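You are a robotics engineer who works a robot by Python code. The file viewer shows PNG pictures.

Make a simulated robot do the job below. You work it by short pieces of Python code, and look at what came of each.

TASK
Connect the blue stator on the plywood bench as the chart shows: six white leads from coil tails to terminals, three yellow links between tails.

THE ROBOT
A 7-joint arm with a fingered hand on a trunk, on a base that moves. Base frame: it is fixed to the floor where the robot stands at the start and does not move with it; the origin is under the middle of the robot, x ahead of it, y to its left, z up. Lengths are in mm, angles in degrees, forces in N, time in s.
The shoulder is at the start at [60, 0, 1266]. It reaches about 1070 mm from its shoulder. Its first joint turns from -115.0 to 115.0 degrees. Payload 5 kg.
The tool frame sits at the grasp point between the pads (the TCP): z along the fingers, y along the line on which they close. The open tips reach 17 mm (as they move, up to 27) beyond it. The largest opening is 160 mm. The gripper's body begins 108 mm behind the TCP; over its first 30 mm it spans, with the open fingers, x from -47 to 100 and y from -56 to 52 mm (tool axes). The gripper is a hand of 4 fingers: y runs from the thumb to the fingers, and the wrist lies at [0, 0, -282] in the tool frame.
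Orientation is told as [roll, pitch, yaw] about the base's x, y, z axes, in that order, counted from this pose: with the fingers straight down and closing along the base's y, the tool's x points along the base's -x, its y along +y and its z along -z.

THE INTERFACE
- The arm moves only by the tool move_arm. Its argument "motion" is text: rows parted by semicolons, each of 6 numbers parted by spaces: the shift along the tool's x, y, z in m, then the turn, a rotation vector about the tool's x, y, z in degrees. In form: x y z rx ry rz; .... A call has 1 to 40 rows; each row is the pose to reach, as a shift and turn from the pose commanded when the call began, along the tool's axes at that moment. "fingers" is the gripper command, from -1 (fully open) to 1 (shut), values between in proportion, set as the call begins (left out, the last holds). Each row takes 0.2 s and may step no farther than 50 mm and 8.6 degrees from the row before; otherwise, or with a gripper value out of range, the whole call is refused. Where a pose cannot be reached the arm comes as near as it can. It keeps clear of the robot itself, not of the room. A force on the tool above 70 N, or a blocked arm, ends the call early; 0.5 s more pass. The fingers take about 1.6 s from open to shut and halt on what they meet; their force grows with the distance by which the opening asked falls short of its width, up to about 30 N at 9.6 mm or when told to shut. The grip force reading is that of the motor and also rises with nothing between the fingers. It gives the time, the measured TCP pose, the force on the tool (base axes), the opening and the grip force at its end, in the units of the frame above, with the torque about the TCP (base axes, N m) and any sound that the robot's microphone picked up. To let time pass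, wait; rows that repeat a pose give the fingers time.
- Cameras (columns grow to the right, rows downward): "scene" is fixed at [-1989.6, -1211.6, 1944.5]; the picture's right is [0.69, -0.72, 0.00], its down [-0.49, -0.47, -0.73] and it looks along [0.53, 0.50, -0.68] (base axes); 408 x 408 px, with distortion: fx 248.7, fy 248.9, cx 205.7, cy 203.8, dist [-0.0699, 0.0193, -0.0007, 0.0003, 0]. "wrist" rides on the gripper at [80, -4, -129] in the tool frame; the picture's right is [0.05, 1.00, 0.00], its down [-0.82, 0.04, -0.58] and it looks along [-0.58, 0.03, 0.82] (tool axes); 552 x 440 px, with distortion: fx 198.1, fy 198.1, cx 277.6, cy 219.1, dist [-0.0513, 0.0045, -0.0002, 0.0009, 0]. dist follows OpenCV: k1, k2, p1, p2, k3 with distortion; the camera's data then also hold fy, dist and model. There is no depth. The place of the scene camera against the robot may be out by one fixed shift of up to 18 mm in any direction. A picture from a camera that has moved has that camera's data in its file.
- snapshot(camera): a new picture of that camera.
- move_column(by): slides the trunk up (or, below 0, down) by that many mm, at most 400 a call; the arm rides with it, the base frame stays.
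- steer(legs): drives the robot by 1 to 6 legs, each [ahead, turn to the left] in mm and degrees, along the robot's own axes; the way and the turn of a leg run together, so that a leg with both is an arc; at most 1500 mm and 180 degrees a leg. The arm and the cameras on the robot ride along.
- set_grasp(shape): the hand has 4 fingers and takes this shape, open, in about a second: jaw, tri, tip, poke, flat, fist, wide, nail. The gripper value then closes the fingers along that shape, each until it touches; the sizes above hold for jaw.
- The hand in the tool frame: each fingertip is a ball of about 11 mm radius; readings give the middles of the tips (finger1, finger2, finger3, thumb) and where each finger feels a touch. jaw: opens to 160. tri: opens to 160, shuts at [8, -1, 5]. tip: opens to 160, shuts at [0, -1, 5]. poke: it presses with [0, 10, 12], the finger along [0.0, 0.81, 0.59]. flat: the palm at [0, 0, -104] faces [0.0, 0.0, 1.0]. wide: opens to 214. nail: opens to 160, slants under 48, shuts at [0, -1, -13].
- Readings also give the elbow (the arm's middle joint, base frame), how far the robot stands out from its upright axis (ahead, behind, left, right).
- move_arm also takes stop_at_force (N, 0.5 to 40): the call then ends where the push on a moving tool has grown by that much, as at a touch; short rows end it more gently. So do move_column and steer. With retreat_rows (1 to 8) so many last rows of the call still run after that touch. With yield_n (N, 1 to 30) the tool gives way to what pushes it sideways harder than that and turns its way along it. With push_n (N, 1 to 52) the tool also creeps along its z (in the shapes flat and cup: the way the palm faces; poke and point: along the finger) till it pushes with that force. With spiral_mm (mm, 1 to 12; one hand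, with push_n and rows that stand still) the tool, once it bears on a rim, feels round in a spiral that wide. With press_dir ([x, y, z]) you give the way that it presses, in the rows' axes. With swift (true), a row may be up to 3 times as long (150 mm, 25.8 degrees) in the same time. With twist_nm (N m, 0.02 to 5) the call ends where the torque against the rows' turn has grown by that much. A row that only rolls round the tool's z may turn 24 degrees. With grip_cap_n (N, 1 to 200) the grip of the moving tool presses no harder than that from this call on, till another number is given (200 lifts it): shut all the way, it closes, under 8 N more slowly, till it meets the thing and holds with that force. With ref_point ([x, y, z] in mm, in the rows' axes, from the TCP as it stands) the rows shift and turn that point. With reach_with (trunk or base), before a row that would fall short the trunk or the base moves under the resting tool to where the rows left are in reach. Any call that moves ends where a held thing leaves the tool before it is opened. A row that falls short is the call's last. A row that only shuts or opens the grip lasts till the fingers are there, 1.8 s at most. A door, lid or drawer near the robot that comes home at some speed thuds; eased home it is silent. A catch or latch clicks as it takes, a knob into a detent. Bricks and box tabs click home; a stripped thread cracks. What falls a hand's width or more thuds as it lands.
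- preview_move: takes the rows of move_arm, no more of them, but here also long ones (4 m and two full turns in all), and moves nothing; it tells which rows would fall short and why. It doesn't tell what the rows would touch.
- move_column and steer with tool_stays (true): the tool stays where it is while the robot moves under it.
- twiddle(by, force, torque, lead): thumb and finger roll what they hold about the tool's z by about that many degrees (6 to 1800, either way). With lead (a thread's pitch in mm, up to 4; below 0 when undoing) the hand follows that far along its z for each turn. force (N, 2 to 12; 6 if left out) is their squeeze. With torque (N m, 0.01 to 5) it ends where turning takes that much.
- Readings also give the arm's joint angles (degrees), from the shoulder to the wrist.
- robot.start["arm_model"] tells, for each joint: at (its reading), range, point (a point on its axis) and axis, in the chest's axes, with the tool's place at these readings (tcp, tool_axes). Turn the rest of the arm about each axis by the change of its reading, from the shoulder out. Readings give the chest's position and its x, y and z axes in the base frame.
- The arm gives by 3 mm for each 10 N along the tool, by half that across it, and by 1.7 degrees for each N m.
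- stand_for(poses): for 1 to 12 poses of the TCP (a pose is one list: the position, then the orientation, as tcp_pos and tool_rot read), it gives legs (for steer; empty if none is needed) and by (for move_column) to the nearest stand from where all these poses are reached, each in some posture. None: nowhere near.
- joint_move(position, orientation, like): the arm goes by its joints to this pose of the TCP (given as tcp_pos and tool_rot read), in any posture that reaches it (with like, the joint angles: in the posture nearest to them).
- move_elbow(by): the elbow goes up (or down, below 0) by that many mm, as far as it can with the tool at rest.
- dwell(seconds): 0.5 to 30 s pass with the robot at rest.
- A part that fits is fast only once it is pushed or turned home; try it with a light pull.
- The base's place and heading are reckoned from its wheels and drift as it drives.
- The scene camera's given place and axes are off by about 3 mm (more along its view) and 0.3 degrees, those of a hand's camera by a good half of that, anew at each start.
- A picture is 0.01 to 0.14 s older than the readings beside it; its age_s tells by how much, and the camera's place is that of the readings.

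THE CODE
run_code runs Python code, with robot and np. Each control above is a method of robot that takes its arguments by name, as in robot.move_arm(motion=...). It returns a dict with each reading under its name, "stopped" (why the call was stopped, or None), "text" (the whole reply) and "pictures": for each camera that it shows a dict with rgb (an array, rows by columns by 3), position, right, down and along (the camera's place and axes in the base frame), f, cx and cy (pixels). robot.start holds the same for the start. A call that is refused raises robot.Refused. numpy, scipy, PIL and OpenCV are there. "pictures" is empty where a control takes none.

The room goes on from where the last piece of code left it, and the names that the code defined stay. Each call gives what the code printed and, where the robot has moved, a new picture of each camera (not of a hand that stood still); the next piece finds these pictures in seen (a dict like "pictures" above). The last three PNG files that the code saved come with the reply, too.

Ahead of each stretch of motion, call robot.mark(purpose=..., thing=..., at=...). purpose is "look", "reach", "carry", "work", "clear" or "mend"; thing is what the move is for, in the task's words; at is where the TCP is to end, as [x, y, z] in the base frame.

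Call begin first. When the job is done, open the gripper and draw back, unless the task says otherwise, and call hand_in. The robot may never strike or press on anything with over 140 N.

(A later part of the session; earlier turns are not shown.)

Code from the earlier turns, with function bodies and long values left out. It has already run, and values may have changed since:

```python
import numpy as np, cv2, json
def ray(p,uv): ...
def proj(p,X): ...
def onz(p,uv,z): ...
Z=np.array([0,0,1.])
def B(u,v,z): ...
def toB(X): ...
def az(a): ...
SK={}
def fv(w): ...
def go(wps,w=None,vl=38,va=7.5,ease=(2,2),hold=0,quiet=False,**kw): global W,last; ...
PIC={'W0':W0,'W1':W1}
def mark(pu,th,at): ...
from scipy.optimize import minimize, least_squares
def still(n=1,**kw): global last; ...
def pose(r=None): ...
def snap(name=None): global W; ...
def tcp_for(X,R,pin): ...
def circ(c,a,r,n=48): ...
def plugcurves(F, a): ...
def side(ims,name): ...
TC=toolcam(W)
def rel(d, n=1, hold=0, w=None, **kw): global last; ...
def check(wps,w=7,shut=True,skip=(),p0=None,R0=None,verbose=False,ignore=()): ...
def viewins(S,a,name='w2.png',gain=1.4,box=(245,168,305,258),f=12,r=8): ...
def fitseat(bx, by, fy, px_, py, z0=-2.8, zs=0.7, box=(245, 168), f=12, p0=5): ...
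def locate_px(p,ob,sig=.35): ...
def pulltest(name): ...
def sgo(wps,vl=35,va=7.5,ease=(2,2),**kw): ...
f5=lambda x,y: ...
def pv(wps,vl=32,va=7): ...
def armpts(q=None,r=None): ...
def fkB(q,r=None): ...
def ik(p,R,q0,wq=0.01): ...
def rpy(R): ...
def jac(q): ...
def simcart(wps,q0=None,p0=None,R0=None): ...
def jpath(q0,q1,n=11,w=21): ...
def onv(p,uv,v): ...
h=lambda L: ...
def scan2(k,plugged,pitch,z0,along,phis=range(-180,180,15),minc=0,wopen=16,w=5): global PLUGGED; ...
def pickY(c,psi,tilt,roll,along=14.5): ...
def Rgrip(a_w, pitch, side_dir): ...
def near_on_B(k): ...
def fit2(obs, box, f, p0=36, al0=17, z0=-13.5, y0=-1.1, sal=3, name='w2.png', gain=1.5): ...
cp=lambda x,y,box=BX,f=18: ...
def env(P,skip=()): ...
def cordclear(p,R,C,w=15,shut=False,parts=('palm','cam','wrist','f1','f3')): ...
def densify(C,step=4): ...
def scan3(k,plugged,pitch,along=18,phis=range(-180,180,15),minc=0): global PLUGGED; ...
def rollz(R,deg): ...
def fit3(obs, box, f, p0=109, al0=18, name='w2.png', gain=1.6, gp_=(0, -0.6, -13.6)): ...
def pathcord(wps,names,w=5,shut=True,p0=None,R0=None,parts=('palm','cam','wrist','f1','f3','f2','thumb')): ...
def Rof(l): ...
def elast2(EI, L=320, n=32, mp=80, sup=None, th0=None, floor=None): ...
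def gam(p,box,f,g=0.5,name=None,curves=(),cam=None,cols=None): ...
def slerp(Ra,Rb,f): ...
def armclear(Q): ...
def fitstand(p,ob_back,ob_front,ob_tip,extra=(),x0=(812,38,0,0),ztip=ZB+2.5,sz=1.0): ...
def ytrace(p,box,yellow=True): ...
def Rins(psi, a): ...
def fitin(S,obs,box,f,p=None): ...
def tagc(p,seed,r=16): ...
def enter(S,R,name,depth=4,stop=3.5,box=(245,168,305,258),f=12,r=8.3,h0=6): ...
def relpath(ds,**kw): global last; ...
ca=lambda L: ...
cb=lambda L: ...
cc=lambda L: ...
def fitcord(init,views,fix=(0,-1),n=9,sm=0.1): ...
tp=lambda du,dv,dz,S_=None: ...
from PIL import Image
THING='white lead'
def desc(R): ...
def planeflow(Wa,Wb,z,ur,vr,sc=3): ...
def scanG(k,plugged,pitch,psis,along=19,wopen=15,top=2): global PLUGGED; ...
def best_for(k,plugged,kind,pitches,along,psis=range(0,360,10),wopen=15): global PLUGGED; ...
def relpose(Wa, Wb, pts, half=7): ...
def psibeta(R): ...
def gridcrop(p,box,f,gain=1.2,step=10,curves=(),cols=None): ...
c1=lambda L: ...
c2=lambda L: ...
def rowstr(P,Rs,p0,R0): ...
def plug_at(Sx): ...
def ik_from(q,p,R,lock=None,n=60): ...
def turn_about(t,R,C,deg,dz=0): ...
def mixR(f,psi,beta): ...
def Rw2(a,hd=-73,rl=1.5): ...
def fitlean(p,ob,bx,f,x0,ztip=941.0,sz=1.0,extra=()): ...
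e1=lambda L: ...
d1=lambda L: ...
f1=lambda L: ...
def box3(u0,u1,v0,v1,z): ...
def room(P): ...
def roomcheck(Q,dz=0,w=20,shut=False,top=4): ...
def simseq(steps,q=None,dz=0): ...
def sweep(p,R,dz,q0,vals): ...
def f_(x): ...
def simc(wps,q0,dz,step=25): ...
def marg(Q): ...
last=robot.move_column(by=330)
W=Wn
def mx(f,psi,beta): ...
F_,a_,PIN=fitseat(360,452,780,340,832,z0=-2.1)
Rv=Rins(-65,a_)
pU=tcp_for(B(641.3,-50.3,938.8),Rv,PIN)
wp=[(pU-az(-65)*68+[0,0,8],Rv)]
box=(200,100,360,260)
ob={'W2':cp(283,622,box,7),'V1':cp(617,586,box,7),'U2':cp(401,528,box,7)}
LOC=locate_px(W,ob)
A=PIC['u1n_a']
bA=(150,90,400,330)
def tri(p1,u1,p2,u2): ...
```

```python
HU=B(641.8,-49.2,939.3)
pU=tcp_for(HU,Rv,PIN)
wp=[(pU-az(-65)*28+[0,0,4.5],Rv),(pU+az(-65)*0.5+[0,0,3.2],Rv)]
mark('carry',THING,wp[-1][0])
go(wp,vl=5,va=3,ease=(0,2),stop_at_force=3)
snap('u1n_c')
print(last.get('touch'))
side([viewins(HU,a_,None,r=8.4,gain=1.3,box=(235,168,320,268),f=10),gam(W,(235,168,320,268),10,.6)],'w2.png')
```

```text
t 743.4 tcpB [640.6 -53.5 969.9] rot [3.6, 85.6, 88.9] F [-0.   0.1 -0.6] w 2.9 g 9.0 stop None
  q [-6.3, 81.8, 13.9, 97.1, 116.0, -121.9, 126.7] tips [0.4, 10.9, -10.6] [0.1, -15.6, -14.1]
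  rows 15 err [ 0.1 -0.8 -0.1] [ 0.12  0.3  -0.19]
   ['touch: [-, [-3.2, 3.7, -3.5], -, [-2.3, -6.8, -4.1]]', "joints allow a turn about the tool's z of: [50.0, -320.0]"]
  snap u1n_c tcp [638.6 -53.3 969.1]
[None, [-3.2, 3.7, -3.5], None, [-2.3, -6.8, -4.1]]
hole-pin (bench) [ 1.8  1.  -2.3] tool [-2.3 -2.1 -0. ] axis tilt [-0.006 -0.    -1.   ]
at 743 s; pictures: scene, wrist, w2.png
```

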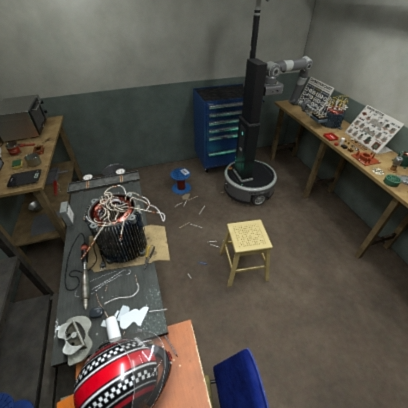

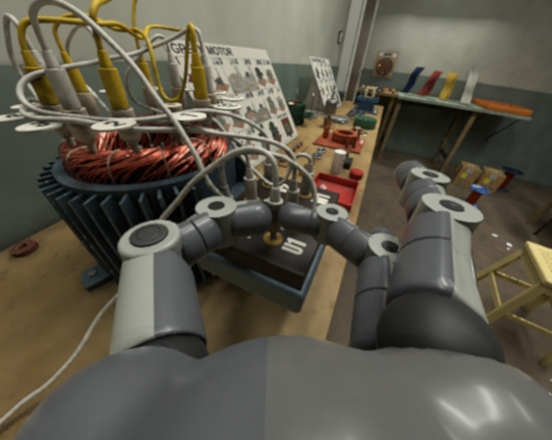

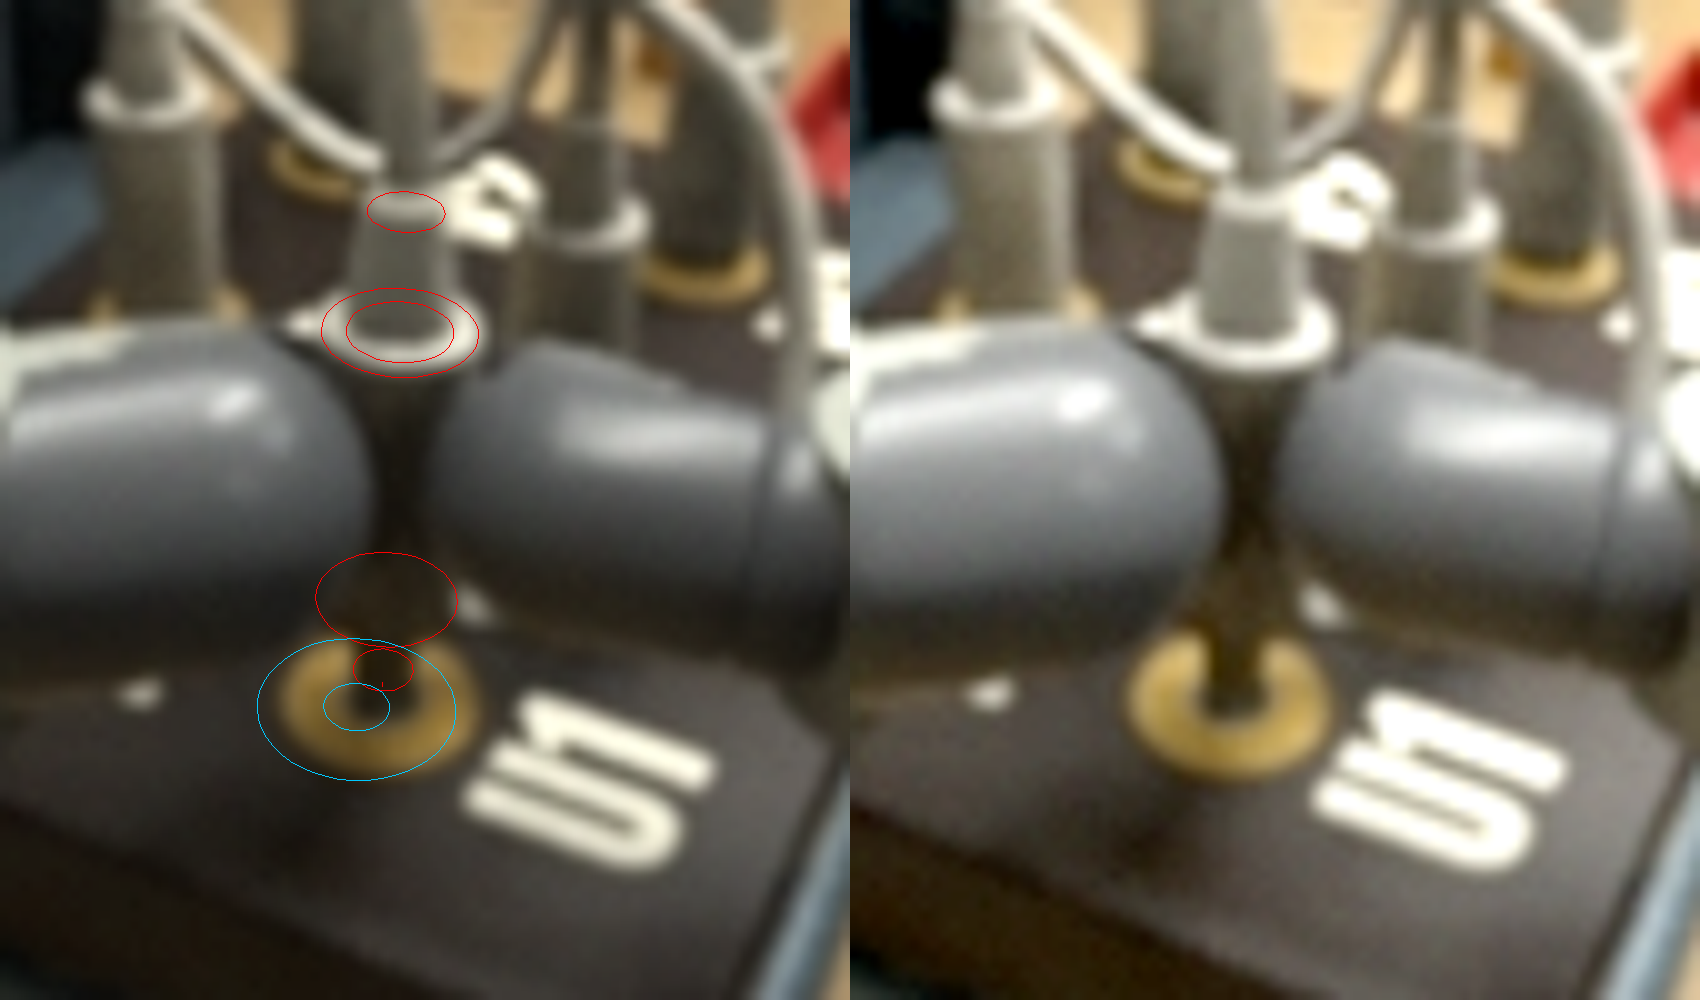

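```python
HU=onz(W,cp(381,704,(235,168,320,268),10),939.0)
d=az(-65)*0.25
mark('work',THING,pose()[0]+[0,0,-13])
relpath([d+B(0,0,-1.5),d+B(0,0,-3),d+B(0,0,-4.5),d+B(0,0,-6.3)],stop_at_force=3.5)
snap('u1n_e')
print(last.get('touch'),toB(np.array(last['contact_force'])).round(1))
side([viewins(HU,a_,None,r=8.4,gain=1.3,box=(245,178,305,258),f=12),gam(W,(245,178,305,258),12,.6)],'w2.png')
```

```text
t 744.5 tcpB [640.7 -54.7 964.8] rot [3.8, 85.6, 89.1] F [1.1 0.5 2.3] w 2.8 g 9.2 stop None
  q [-6.4, 82.5, 13.6, 96.5, 115.7, -121.7, 126.7] tips [0.4, 10.9, -10.6] [0.1, -15.6, -14.1]
   ['touch: [-, [-2.8, 4.3, -3.3], -, [-5.1, -7.2, -3.3]]']
  snap u1n_e tcp [639.6 -54.4 964. ]
[None, [-2.8, 4.3, -3.3], None, [-5.1, -7.2, -3.3]] [1.1 0.5 2.3]
hole-pin (bench) [-0.8  0.5  2.5] tool [ 2.4  0.5 -1. ] axis tilt [-0.004  0.001 -1.   ]
at 745 s; pictures: scene, wrist, w2.png
```

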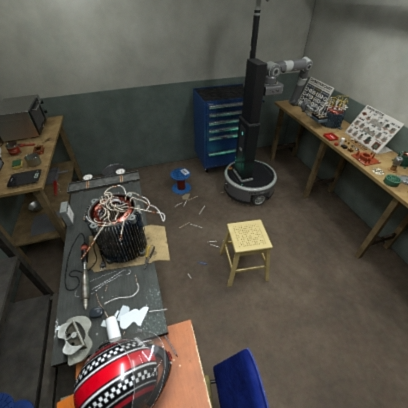

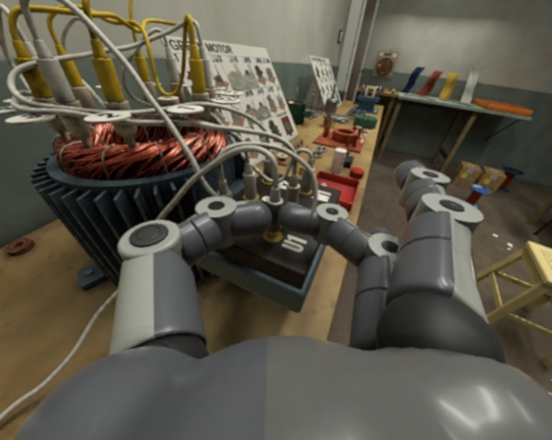

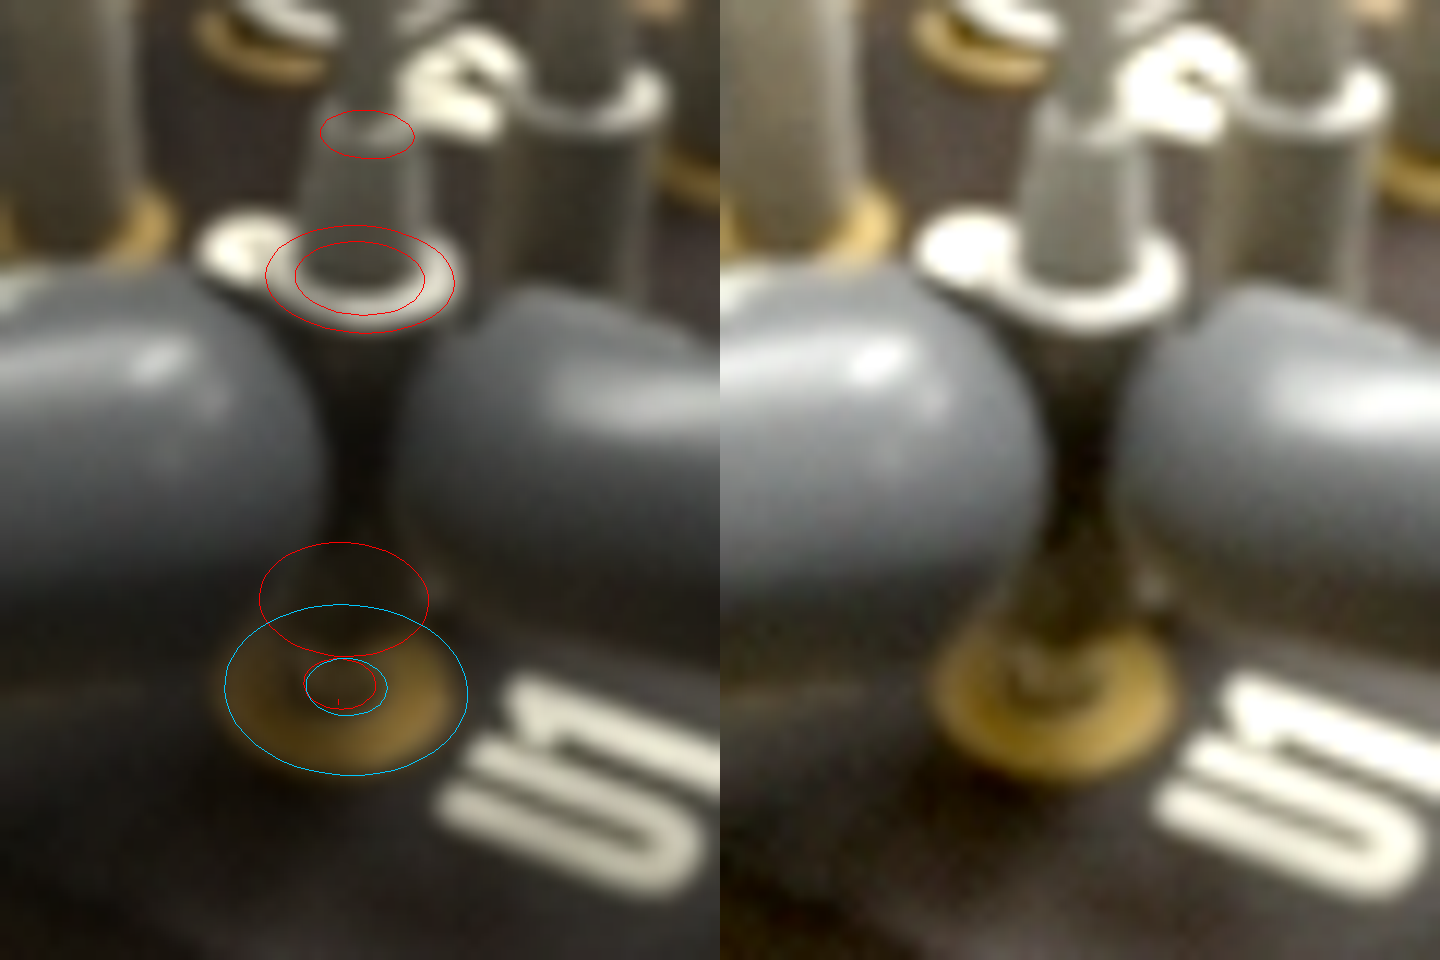

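```python
rel(B(0,0,-11.5)+az(-65)*0.3+az(25)*0.3,7,hold=2,stop_at_force=17,fingers=1,grip_cap_n=24)
snap('u1n_f')
print(toB(np.array(last.get('mean force',last['contact_force']))).round(1))
side([viewins(HU,a_,None,r=8.4,gain=1.3,box=(245,178,305,258),f=12),gam(W,(245,178,305,258),12,.6)],'w2.png')
```

```text
t 746.5 tcpB [640.4 -55.  957.5] rot [2.1, 85.7, 87.7] F [-2.6 -0.1 13.6] w 1.0 g 23.6 stop None
  q [-6.7, 83.8, 13.2, 94.9, 115.4, -121.3, 126.4] tips [0.4, 10.9, -10.6] [-0.6, -15.5, -14.4]
   ['mean force: [-1.98, 0.76, 14.57]', 'touch: [-, [-2.1, 3.8, -4.4], -, [-0.5, -5.7, -3.8]]']
  snap u1n_f tcp [641.7 -53.1 957.5]
[-2.1 -0.3 14.6]
hole-pin (bench) [-3.  -0.6  9. ] tool [ 8.9  2.9 -1.4] axis tilt [-0.001 -0.005 -1.   ]
at 747 s; pictures: scene, wrist, w2.png
```

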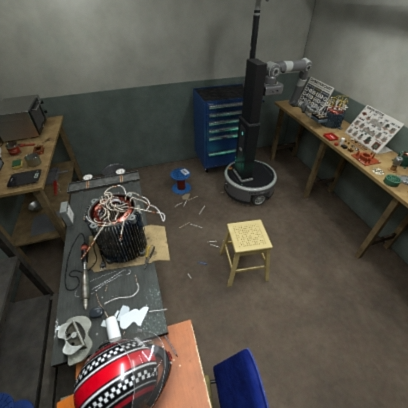

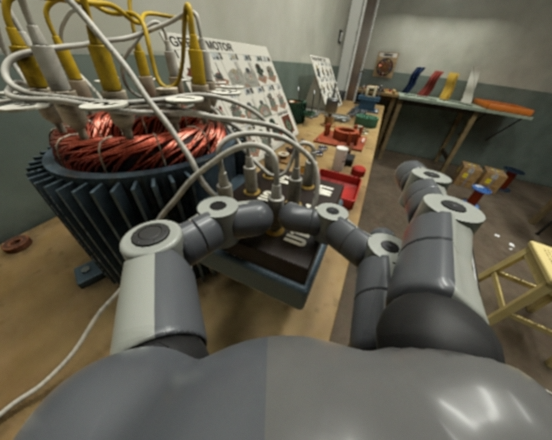

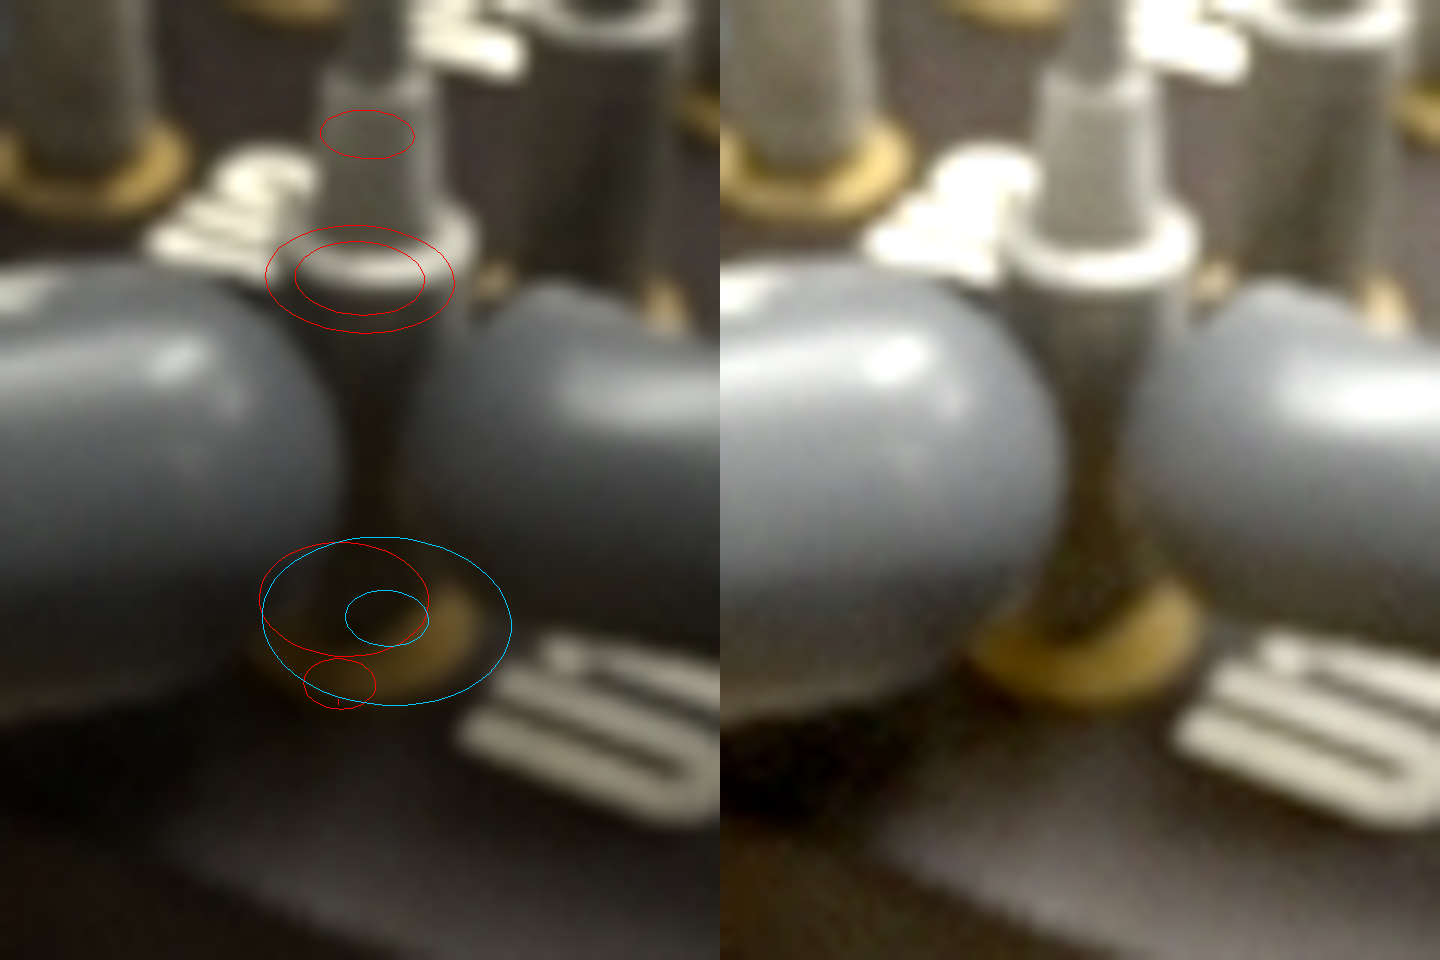

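```python
snaps=[robot.snapshot(camera='wrist')['pictures']['wrist']['rgb'].astype(float) for i in range(10)]
avg=np.mean(snaps,0)
def enh(a,box,f,lo=None,hi=None,g=.5):
    c=a[box[1]:box[3],box[0]:box[2]].astype(float);lo=np.percentile(c,1) if lo is None else lo;hi=np.percentile(c,85) if hi is None else hi
    c=np.clip((c-lo)/(hi-lo),0,1)**g*255
    return Image.fromarray(c.astype(np.uint8)).resize((c.shape[1]*f,c.shape[0]*f),Image.BICUBIC)
bx=(250,210,305,245)
ims=[enh(PIC['u1n_c']['rgb'],bx,16,8,90,.7),enh(PIC['u1n_e']['rgb'],bx,16,8,90,.7),enh(avg,bx,16,8,90,.7),enh(PIC['w2n_f']['rgb'],bx,16,8,90,.7)]
im=Image.new('RGB',(1760,1120))
for i,x in enumerate(ims): im.paste(x,((i%2)*880,(i//2)*560))
im.save('o1.png')
enh(avg,(170,120,350,260),7,5,200,.8).save('o2.png')
print(last['torque'],last['mean force'])
```

```text
[0.03, 0.01, -0.02] [-1.98, 0.76, 14.57]
at 747 s; pictures: o1.png, o2.png
```

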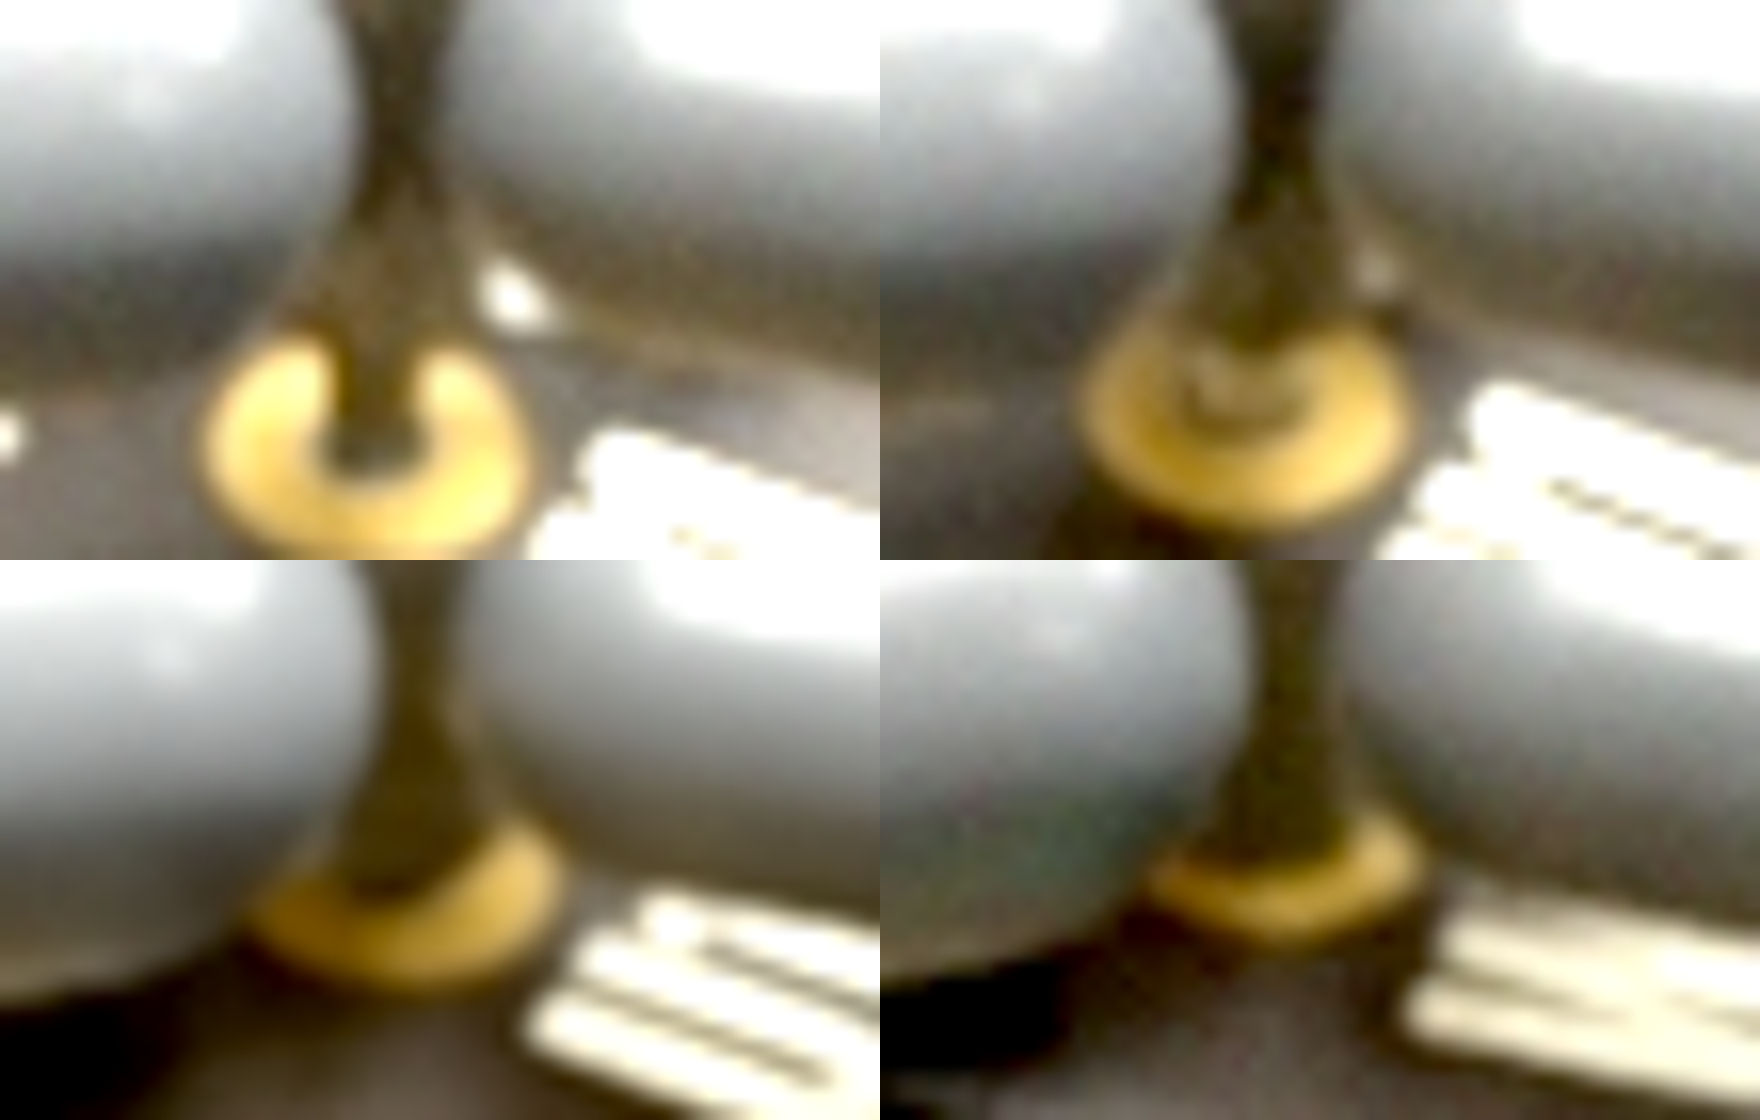

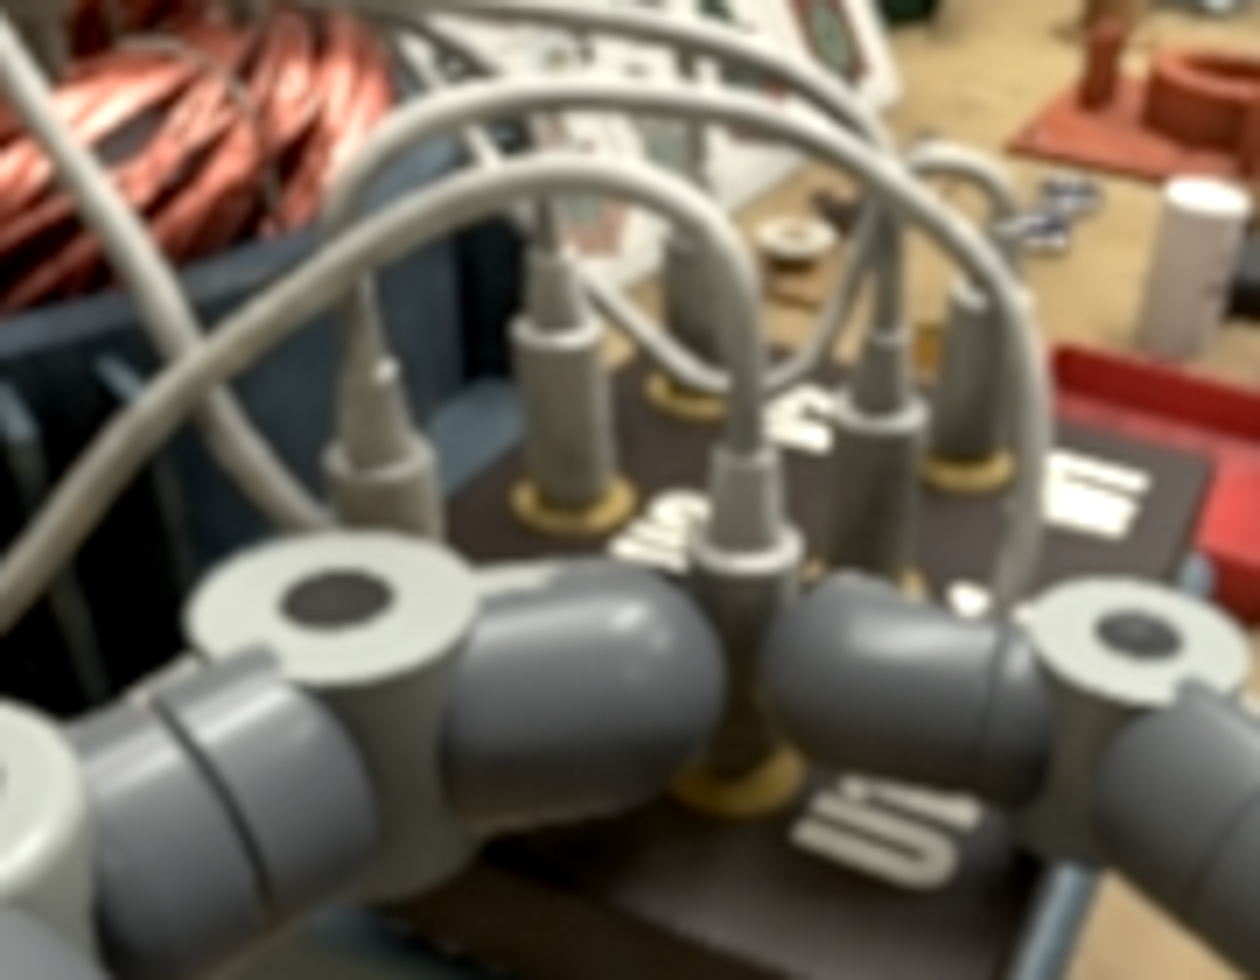

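```python
d=az(205)*0.65-az(-65)*0.2
relpath([d*.6,d,d+B(0,0,-0.7),d+B(0,0,-1.5),d+B(0,0,-2.3),d+B(0,0,-3),d+B(0,0,-3),d+B(0,0,-3)])
snap('u1n_g')
print(toB(np.array(last.get('mean force',last['contact_force']))).round(1))
side([gam(PIC['u1n_f'],(245,178,305,258),12,.6),gam(W,(245,178,305,258),12,.6)],'w2.png')
```

```text
t 748.2 tcpB [642.2 -55.2 955.5] rot [1.4, 85.9, 86.9] F [-0.7 -0.8 15.8] w 0.9 g 24.6 stop None
  q [-6.9, 84.1, 13.1, 94.6, 115.4, -121.3, 126.6] tips [0.4, 10.9, -10.6] [-0.6, -15.5, -14.4]
   ['mean force: [-0.17, 0.2, 15.84]', 'touch: [-, [-2.8, 3.7, -3.2], -, [-2.1, -6.7, -3.4]]']
  snap u1n_g tcp [640.9 -53.3 954.8]
[-0.2  0.1 15.8]
at 748 s; pictures: scene, wrist, w2.png
```

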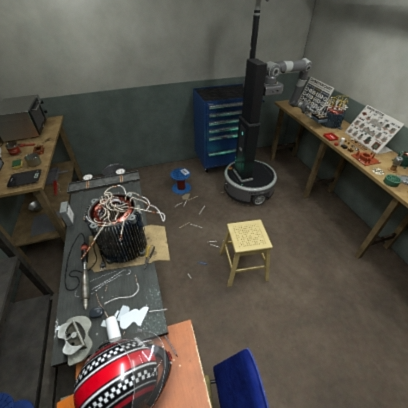

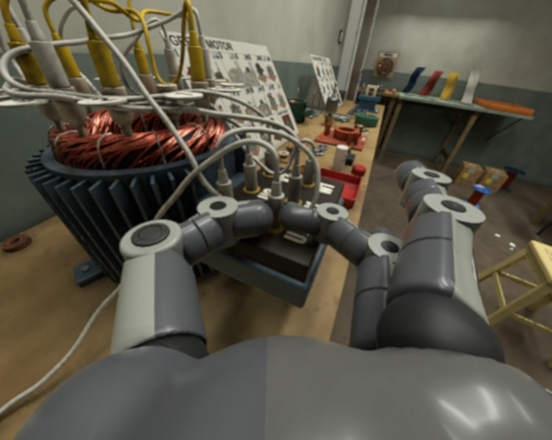

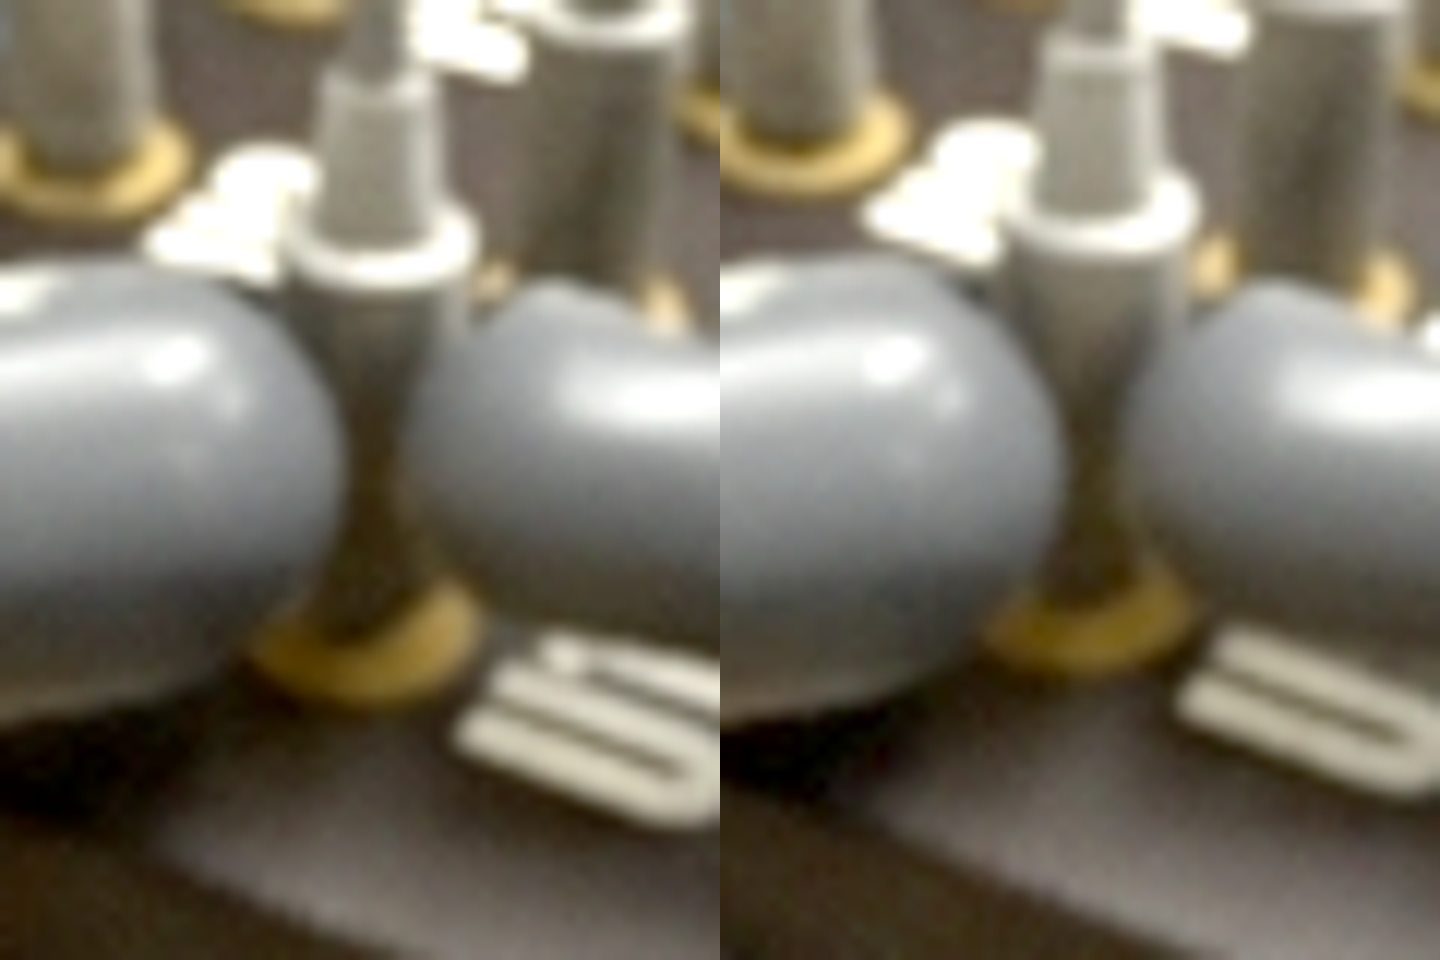

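```python
mark('mend',THING,pose()[0]+[0,0,1.5])
rel(B(0,0,7.2),4,hold=2)
snap('u1n_h2')
print(toB(np.array(last['mean force'])).round(1))
side([gam(PIC['u1n_g'],(245,178,305,258),12,.6),gam(W,(245,178,305,258),12,.6)],'w2.png')
```

```text
t 749.5 tcpB [641.4 -55.2 956.2] rot [1.4, 85.6, 87.0] F [ 2.9  0.5 -1.9] w 0.4 g 24.0 stop None
  q [-6.3, 84.0, 13.7, 95.1, 115.4, -121.9, 127.0] tips [0.4, 10.9, -10.6] [-0.6, -15.5, -14.4]
   ['mean force: [2.83, -0.51, -1.57]', 'touch: [-, [-2.6, 4.3, -2.3], -, [-3.9, -6.6, -2.9]]']
  snap u1n_h2 tcp [639.6 -53.1 956.2]
[ 2.7  0.9 -1.6]
at 750 s; pictures: scene, wrist, w2.png
```

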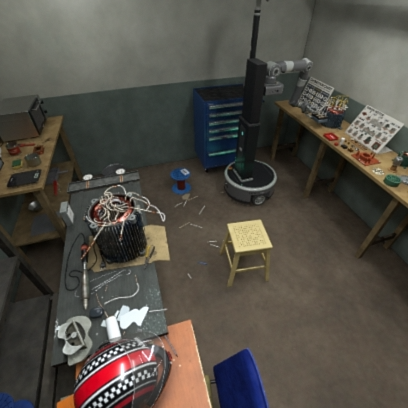

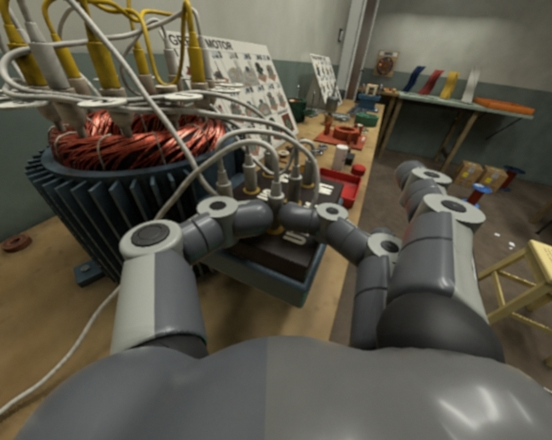

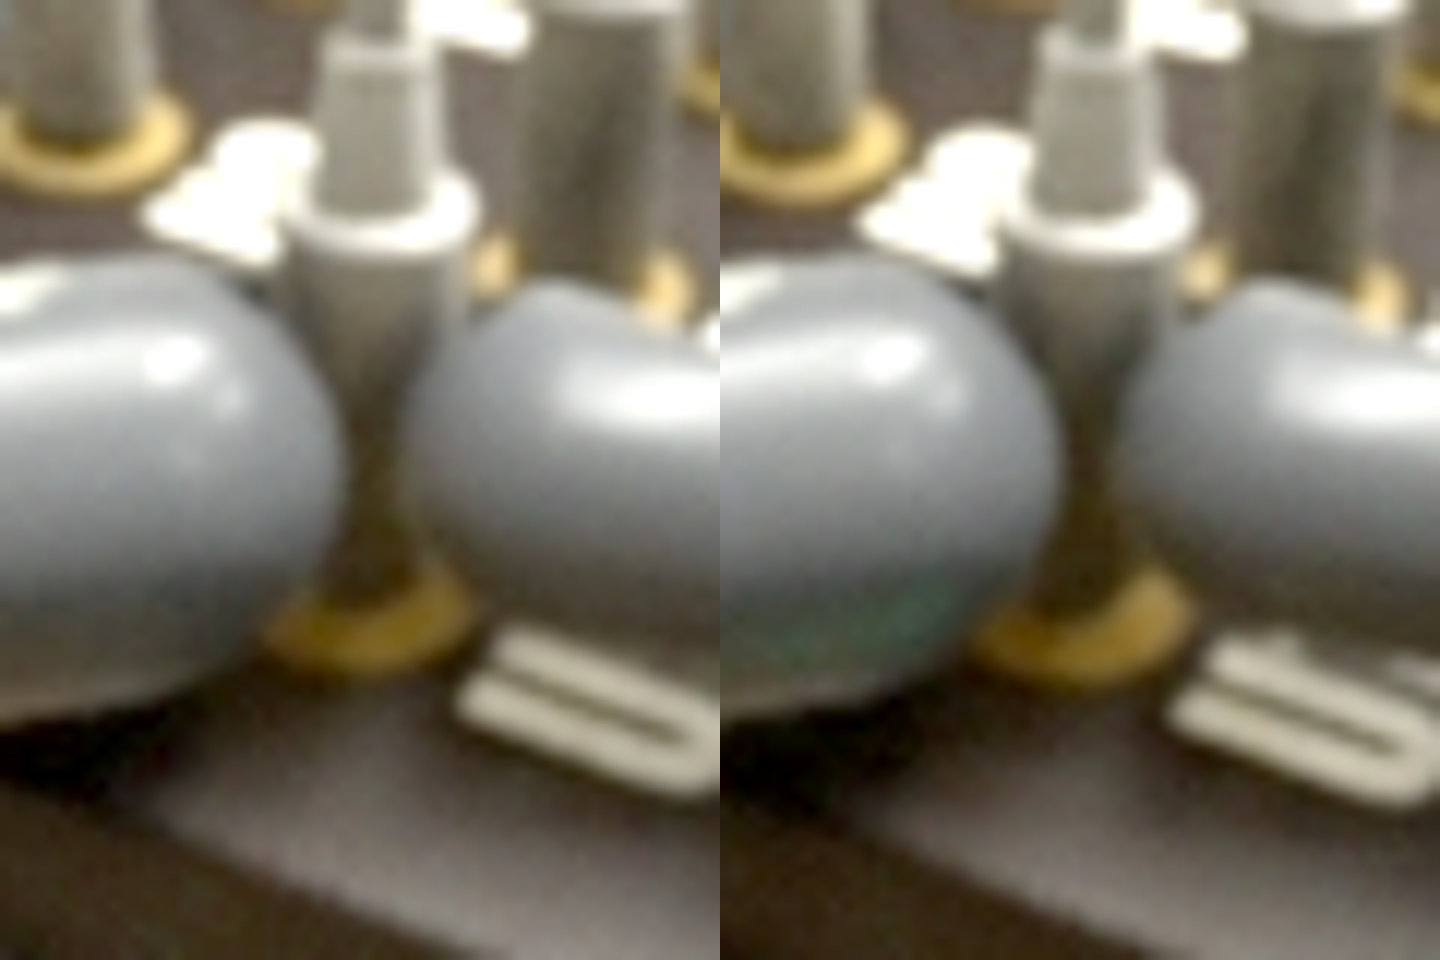

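```python
fw=az(-65);lf=az(25)
mark('mend',THING,pose()[0]+fw*12)
d=lf*0.9+B(0,0,-0.6)
relpath([d,d,d],fingers=fv(15))
snap('u1n_i')
a=gam(W,(235,168,320,258),10,.6)
relpath([fw*3,fw*6,fw*9,fw*12.5],stop_at_force=3.5)
snap('u1n_j')
print(last.get('touch'),last['fingertips'])
side([a,gam(W,(235,168,320,258),10,.6)],'w2.png')
```

```text
t 750.6 tcpB [641.6 -54.7 955.6] rot [2.7, 85.6, 88.0] F [-0.1  1.   0. ] w 14.9 g 0.1 stop None
  q [-6.3, 84.0, 13.8, 94.9, 115.5, -121.9, 126.7] tips [0.5, 17.8, -10.7] [-0.4, -21.7, -14.3]
   ['mean force: [-0.18, 0.28, 0.39]']
  snap u1n_i tcp [640.  -53.2 955.9]
t 751.7 tcpB [647.2 -65.6 957.1] rot [2.8, 85.8, 88.3] F [0.7 0.5 0.3] w 15.3 g 0.1 stop None
  q [-5.2, 83.9, 13.3, 94.7, 113.8, -121.0, 125.8] tips [0.6, 18.2, -11.8] [-0.4, -21.7, -14.3]
   []
  snap u1n_j tcp [647.1 -64.5 955.8]
None [[30.2, 125.2, -14.5], [0.6, 18.2, -11.8], [-30.1, 124.7, -15.2], [-0.4, -21.7, -14.3]]
at 752 s; pictures: scene, wrist, w2.png
```

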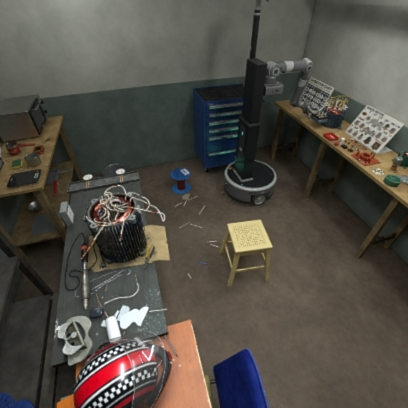

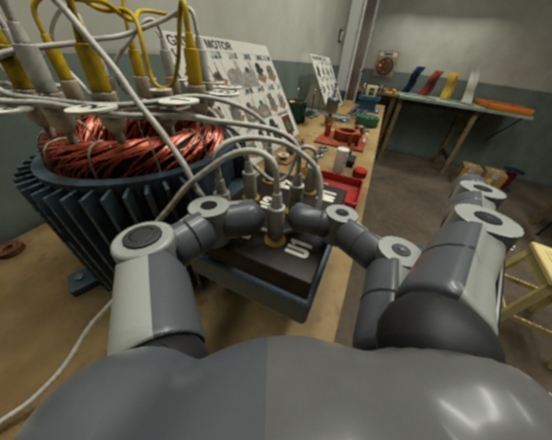

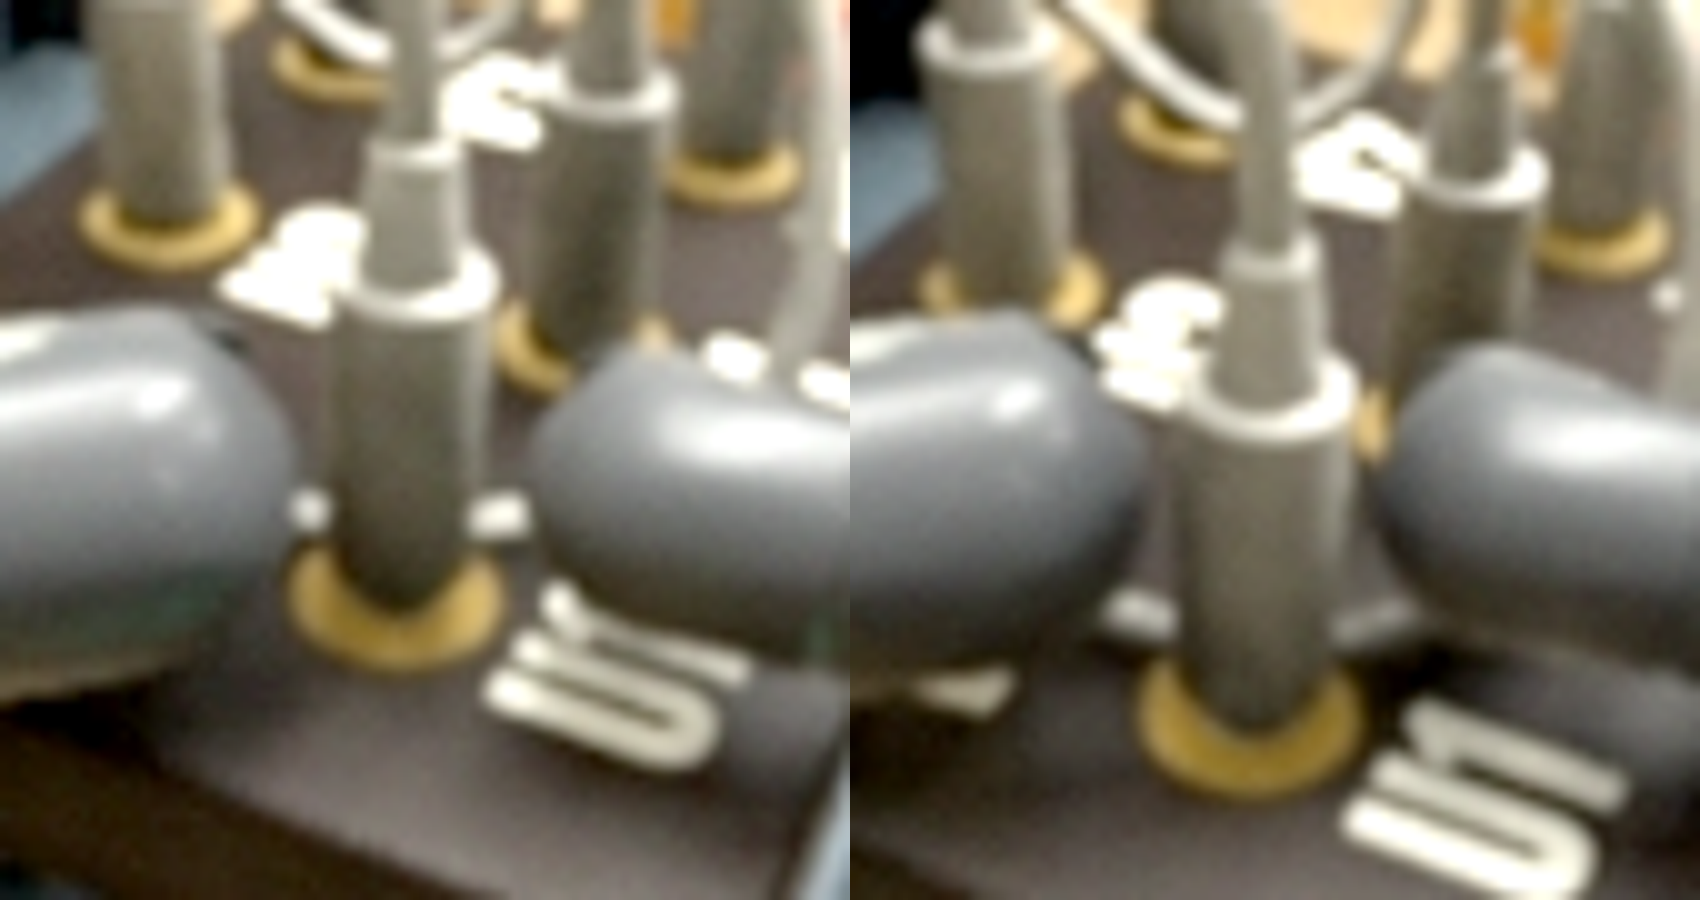

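```python
mark('mend',THING,pose()[0]+[0,0,6])
relpath([B(0,0,3)-fw*.2,B(0,0,6)-fw*.4])
still(3,fingers=1,grip_cap_n=24)
snap('u1n_k')
print(last.get('touch'),last['fingertips'],toB(np.array(last['mean force'])).round(1))
gam(W,(235,168,320,258),10,.6,'w2.png')
```

```text
t 752.4 tcpB [645.6 -65.  962.1] rot [2.6, 85.6, 88.1] F [ 0.  -0.2  0. ] w 14.0 g 0.0 stop None
  q [-5.3, 82.9, 13.2, 95.7, 114.0, -120.8, 125.8] tips [0.6, 18.2, -11.8] [-0.7, -20.4, -13.4]
   []
t 753.9 tcpB [647.1 -65.6 962.8] rot [2.5, 85.6, 87.9] F [ 1.2 -0.3  1. ] w 5.9 g 23.7 stop None
  q [-5.3, 83.0, 13.2, 95.6, 114.0, -120.9, 125.8] tips [-0.2, 11.4, -13.2] [0.3, -14.8, -15.1]
   ['touch: [-, [0.4, 5.3, -15.9], -, [-0.2, -5.9, -16.6]]']
  snap u1n_k tcp [646.3 -65.4 961.1]
[None, [0.4, 5.3, -15.9], None, [-0.2, -5.9, -16.6]] [[29.8, 103.5, 0.0], [-0.2, 11.4, -13.2], [-30.0, 103.7, 0.6], [0.3, -14.8, -15.1]] [ 0.9 -0.3  0.2]
at 754 s; pictures: scene, wrist, w2.png
```

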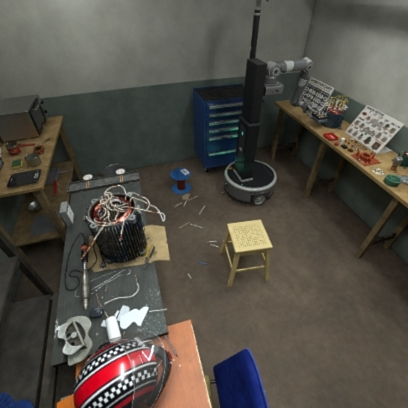

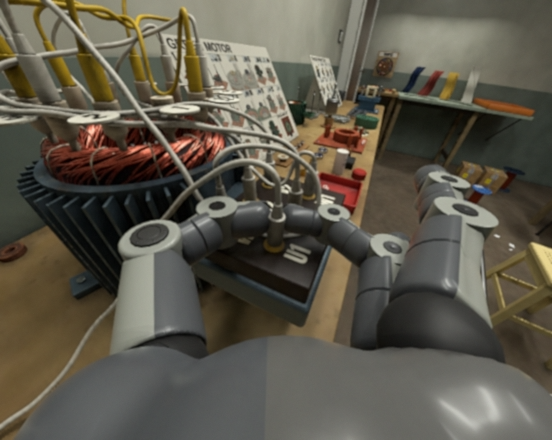

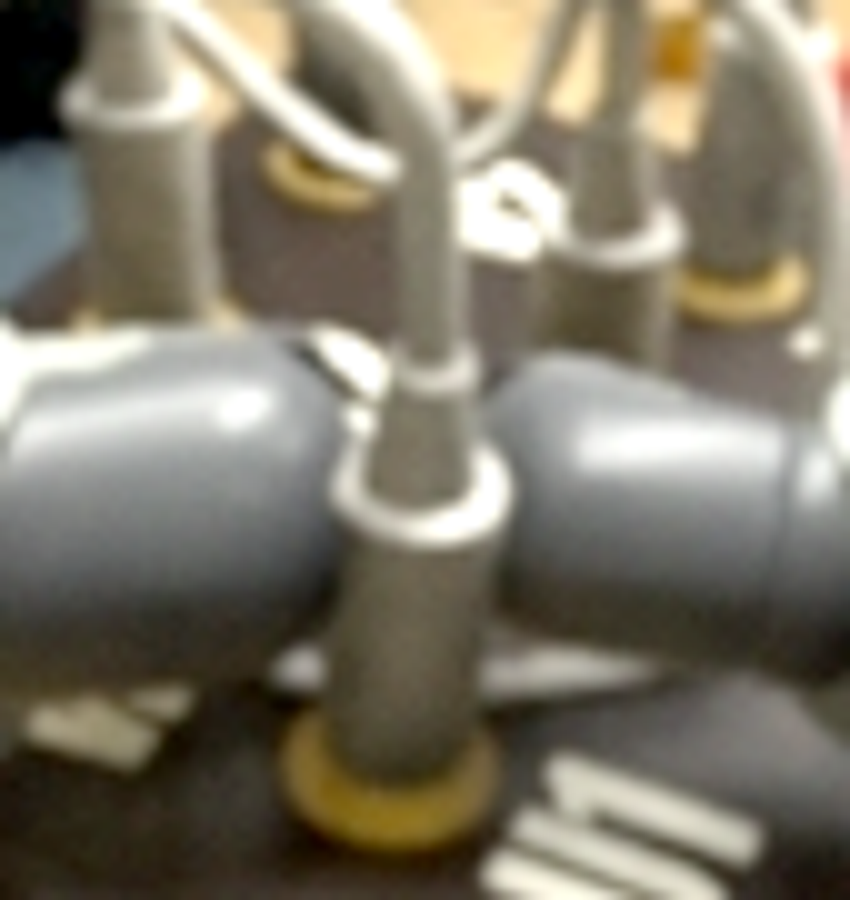

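```python
def leanfit(p,ring,back,brim,frim,box=(235,168,320,258),f=10,zr=939.0):
    Hc=onz(p,cp(*ring,box,f),zr)
    g=lambda X:(proj(p,X)-np.array(box[:2])+.5)*f
    def mod(x):
        a=-Z-fw*np.tan(np.radians(x[1]))-lf*np.tan(np.radians(x[2]));a/=np.linalg.norm(a)
        piv=Hc-Z*2;F=piv-a*(2+x[0]);return F,a
    def res(x):
        F,a=mod(x);cv=plugcurves(F,a)
        return np.array([g(F-26*a)[0]-back,g(cv[1])[:,1].max()-brim,g(cv[0])[:,1].max()-frim])/4
    o=least_squares(res,[5,0,0]);print('gap, lean fwd, lean left',o.x.round(1),'res',(o.fun*4).round())
    F,a=mod(o.x)
    return gam(p,box,f,.6,None,curves=plugcurves(F,a)+[circ(Hc,Z,8.4)])
side([leanfit(PIC['u1n_j'],(400,712),418,438,737),leanfit(W,(390,772),422,548,790)],'w2.png')
leanfit(PIC['u1n_i'],(397,597),412,322,612);
```

```text
gap, lean fwd, lean left [2.6 3.6 0.2] res [ 0. -0.  0.]
gap, lean fwd, lean left [ 6.  -7.  -1.4] res [-0.  0.  0.]
gap, lean fwd, lean left [3.  3.1 0.5] res [-0.  0.  0.]
at 754 s; pictures: w2.png
```

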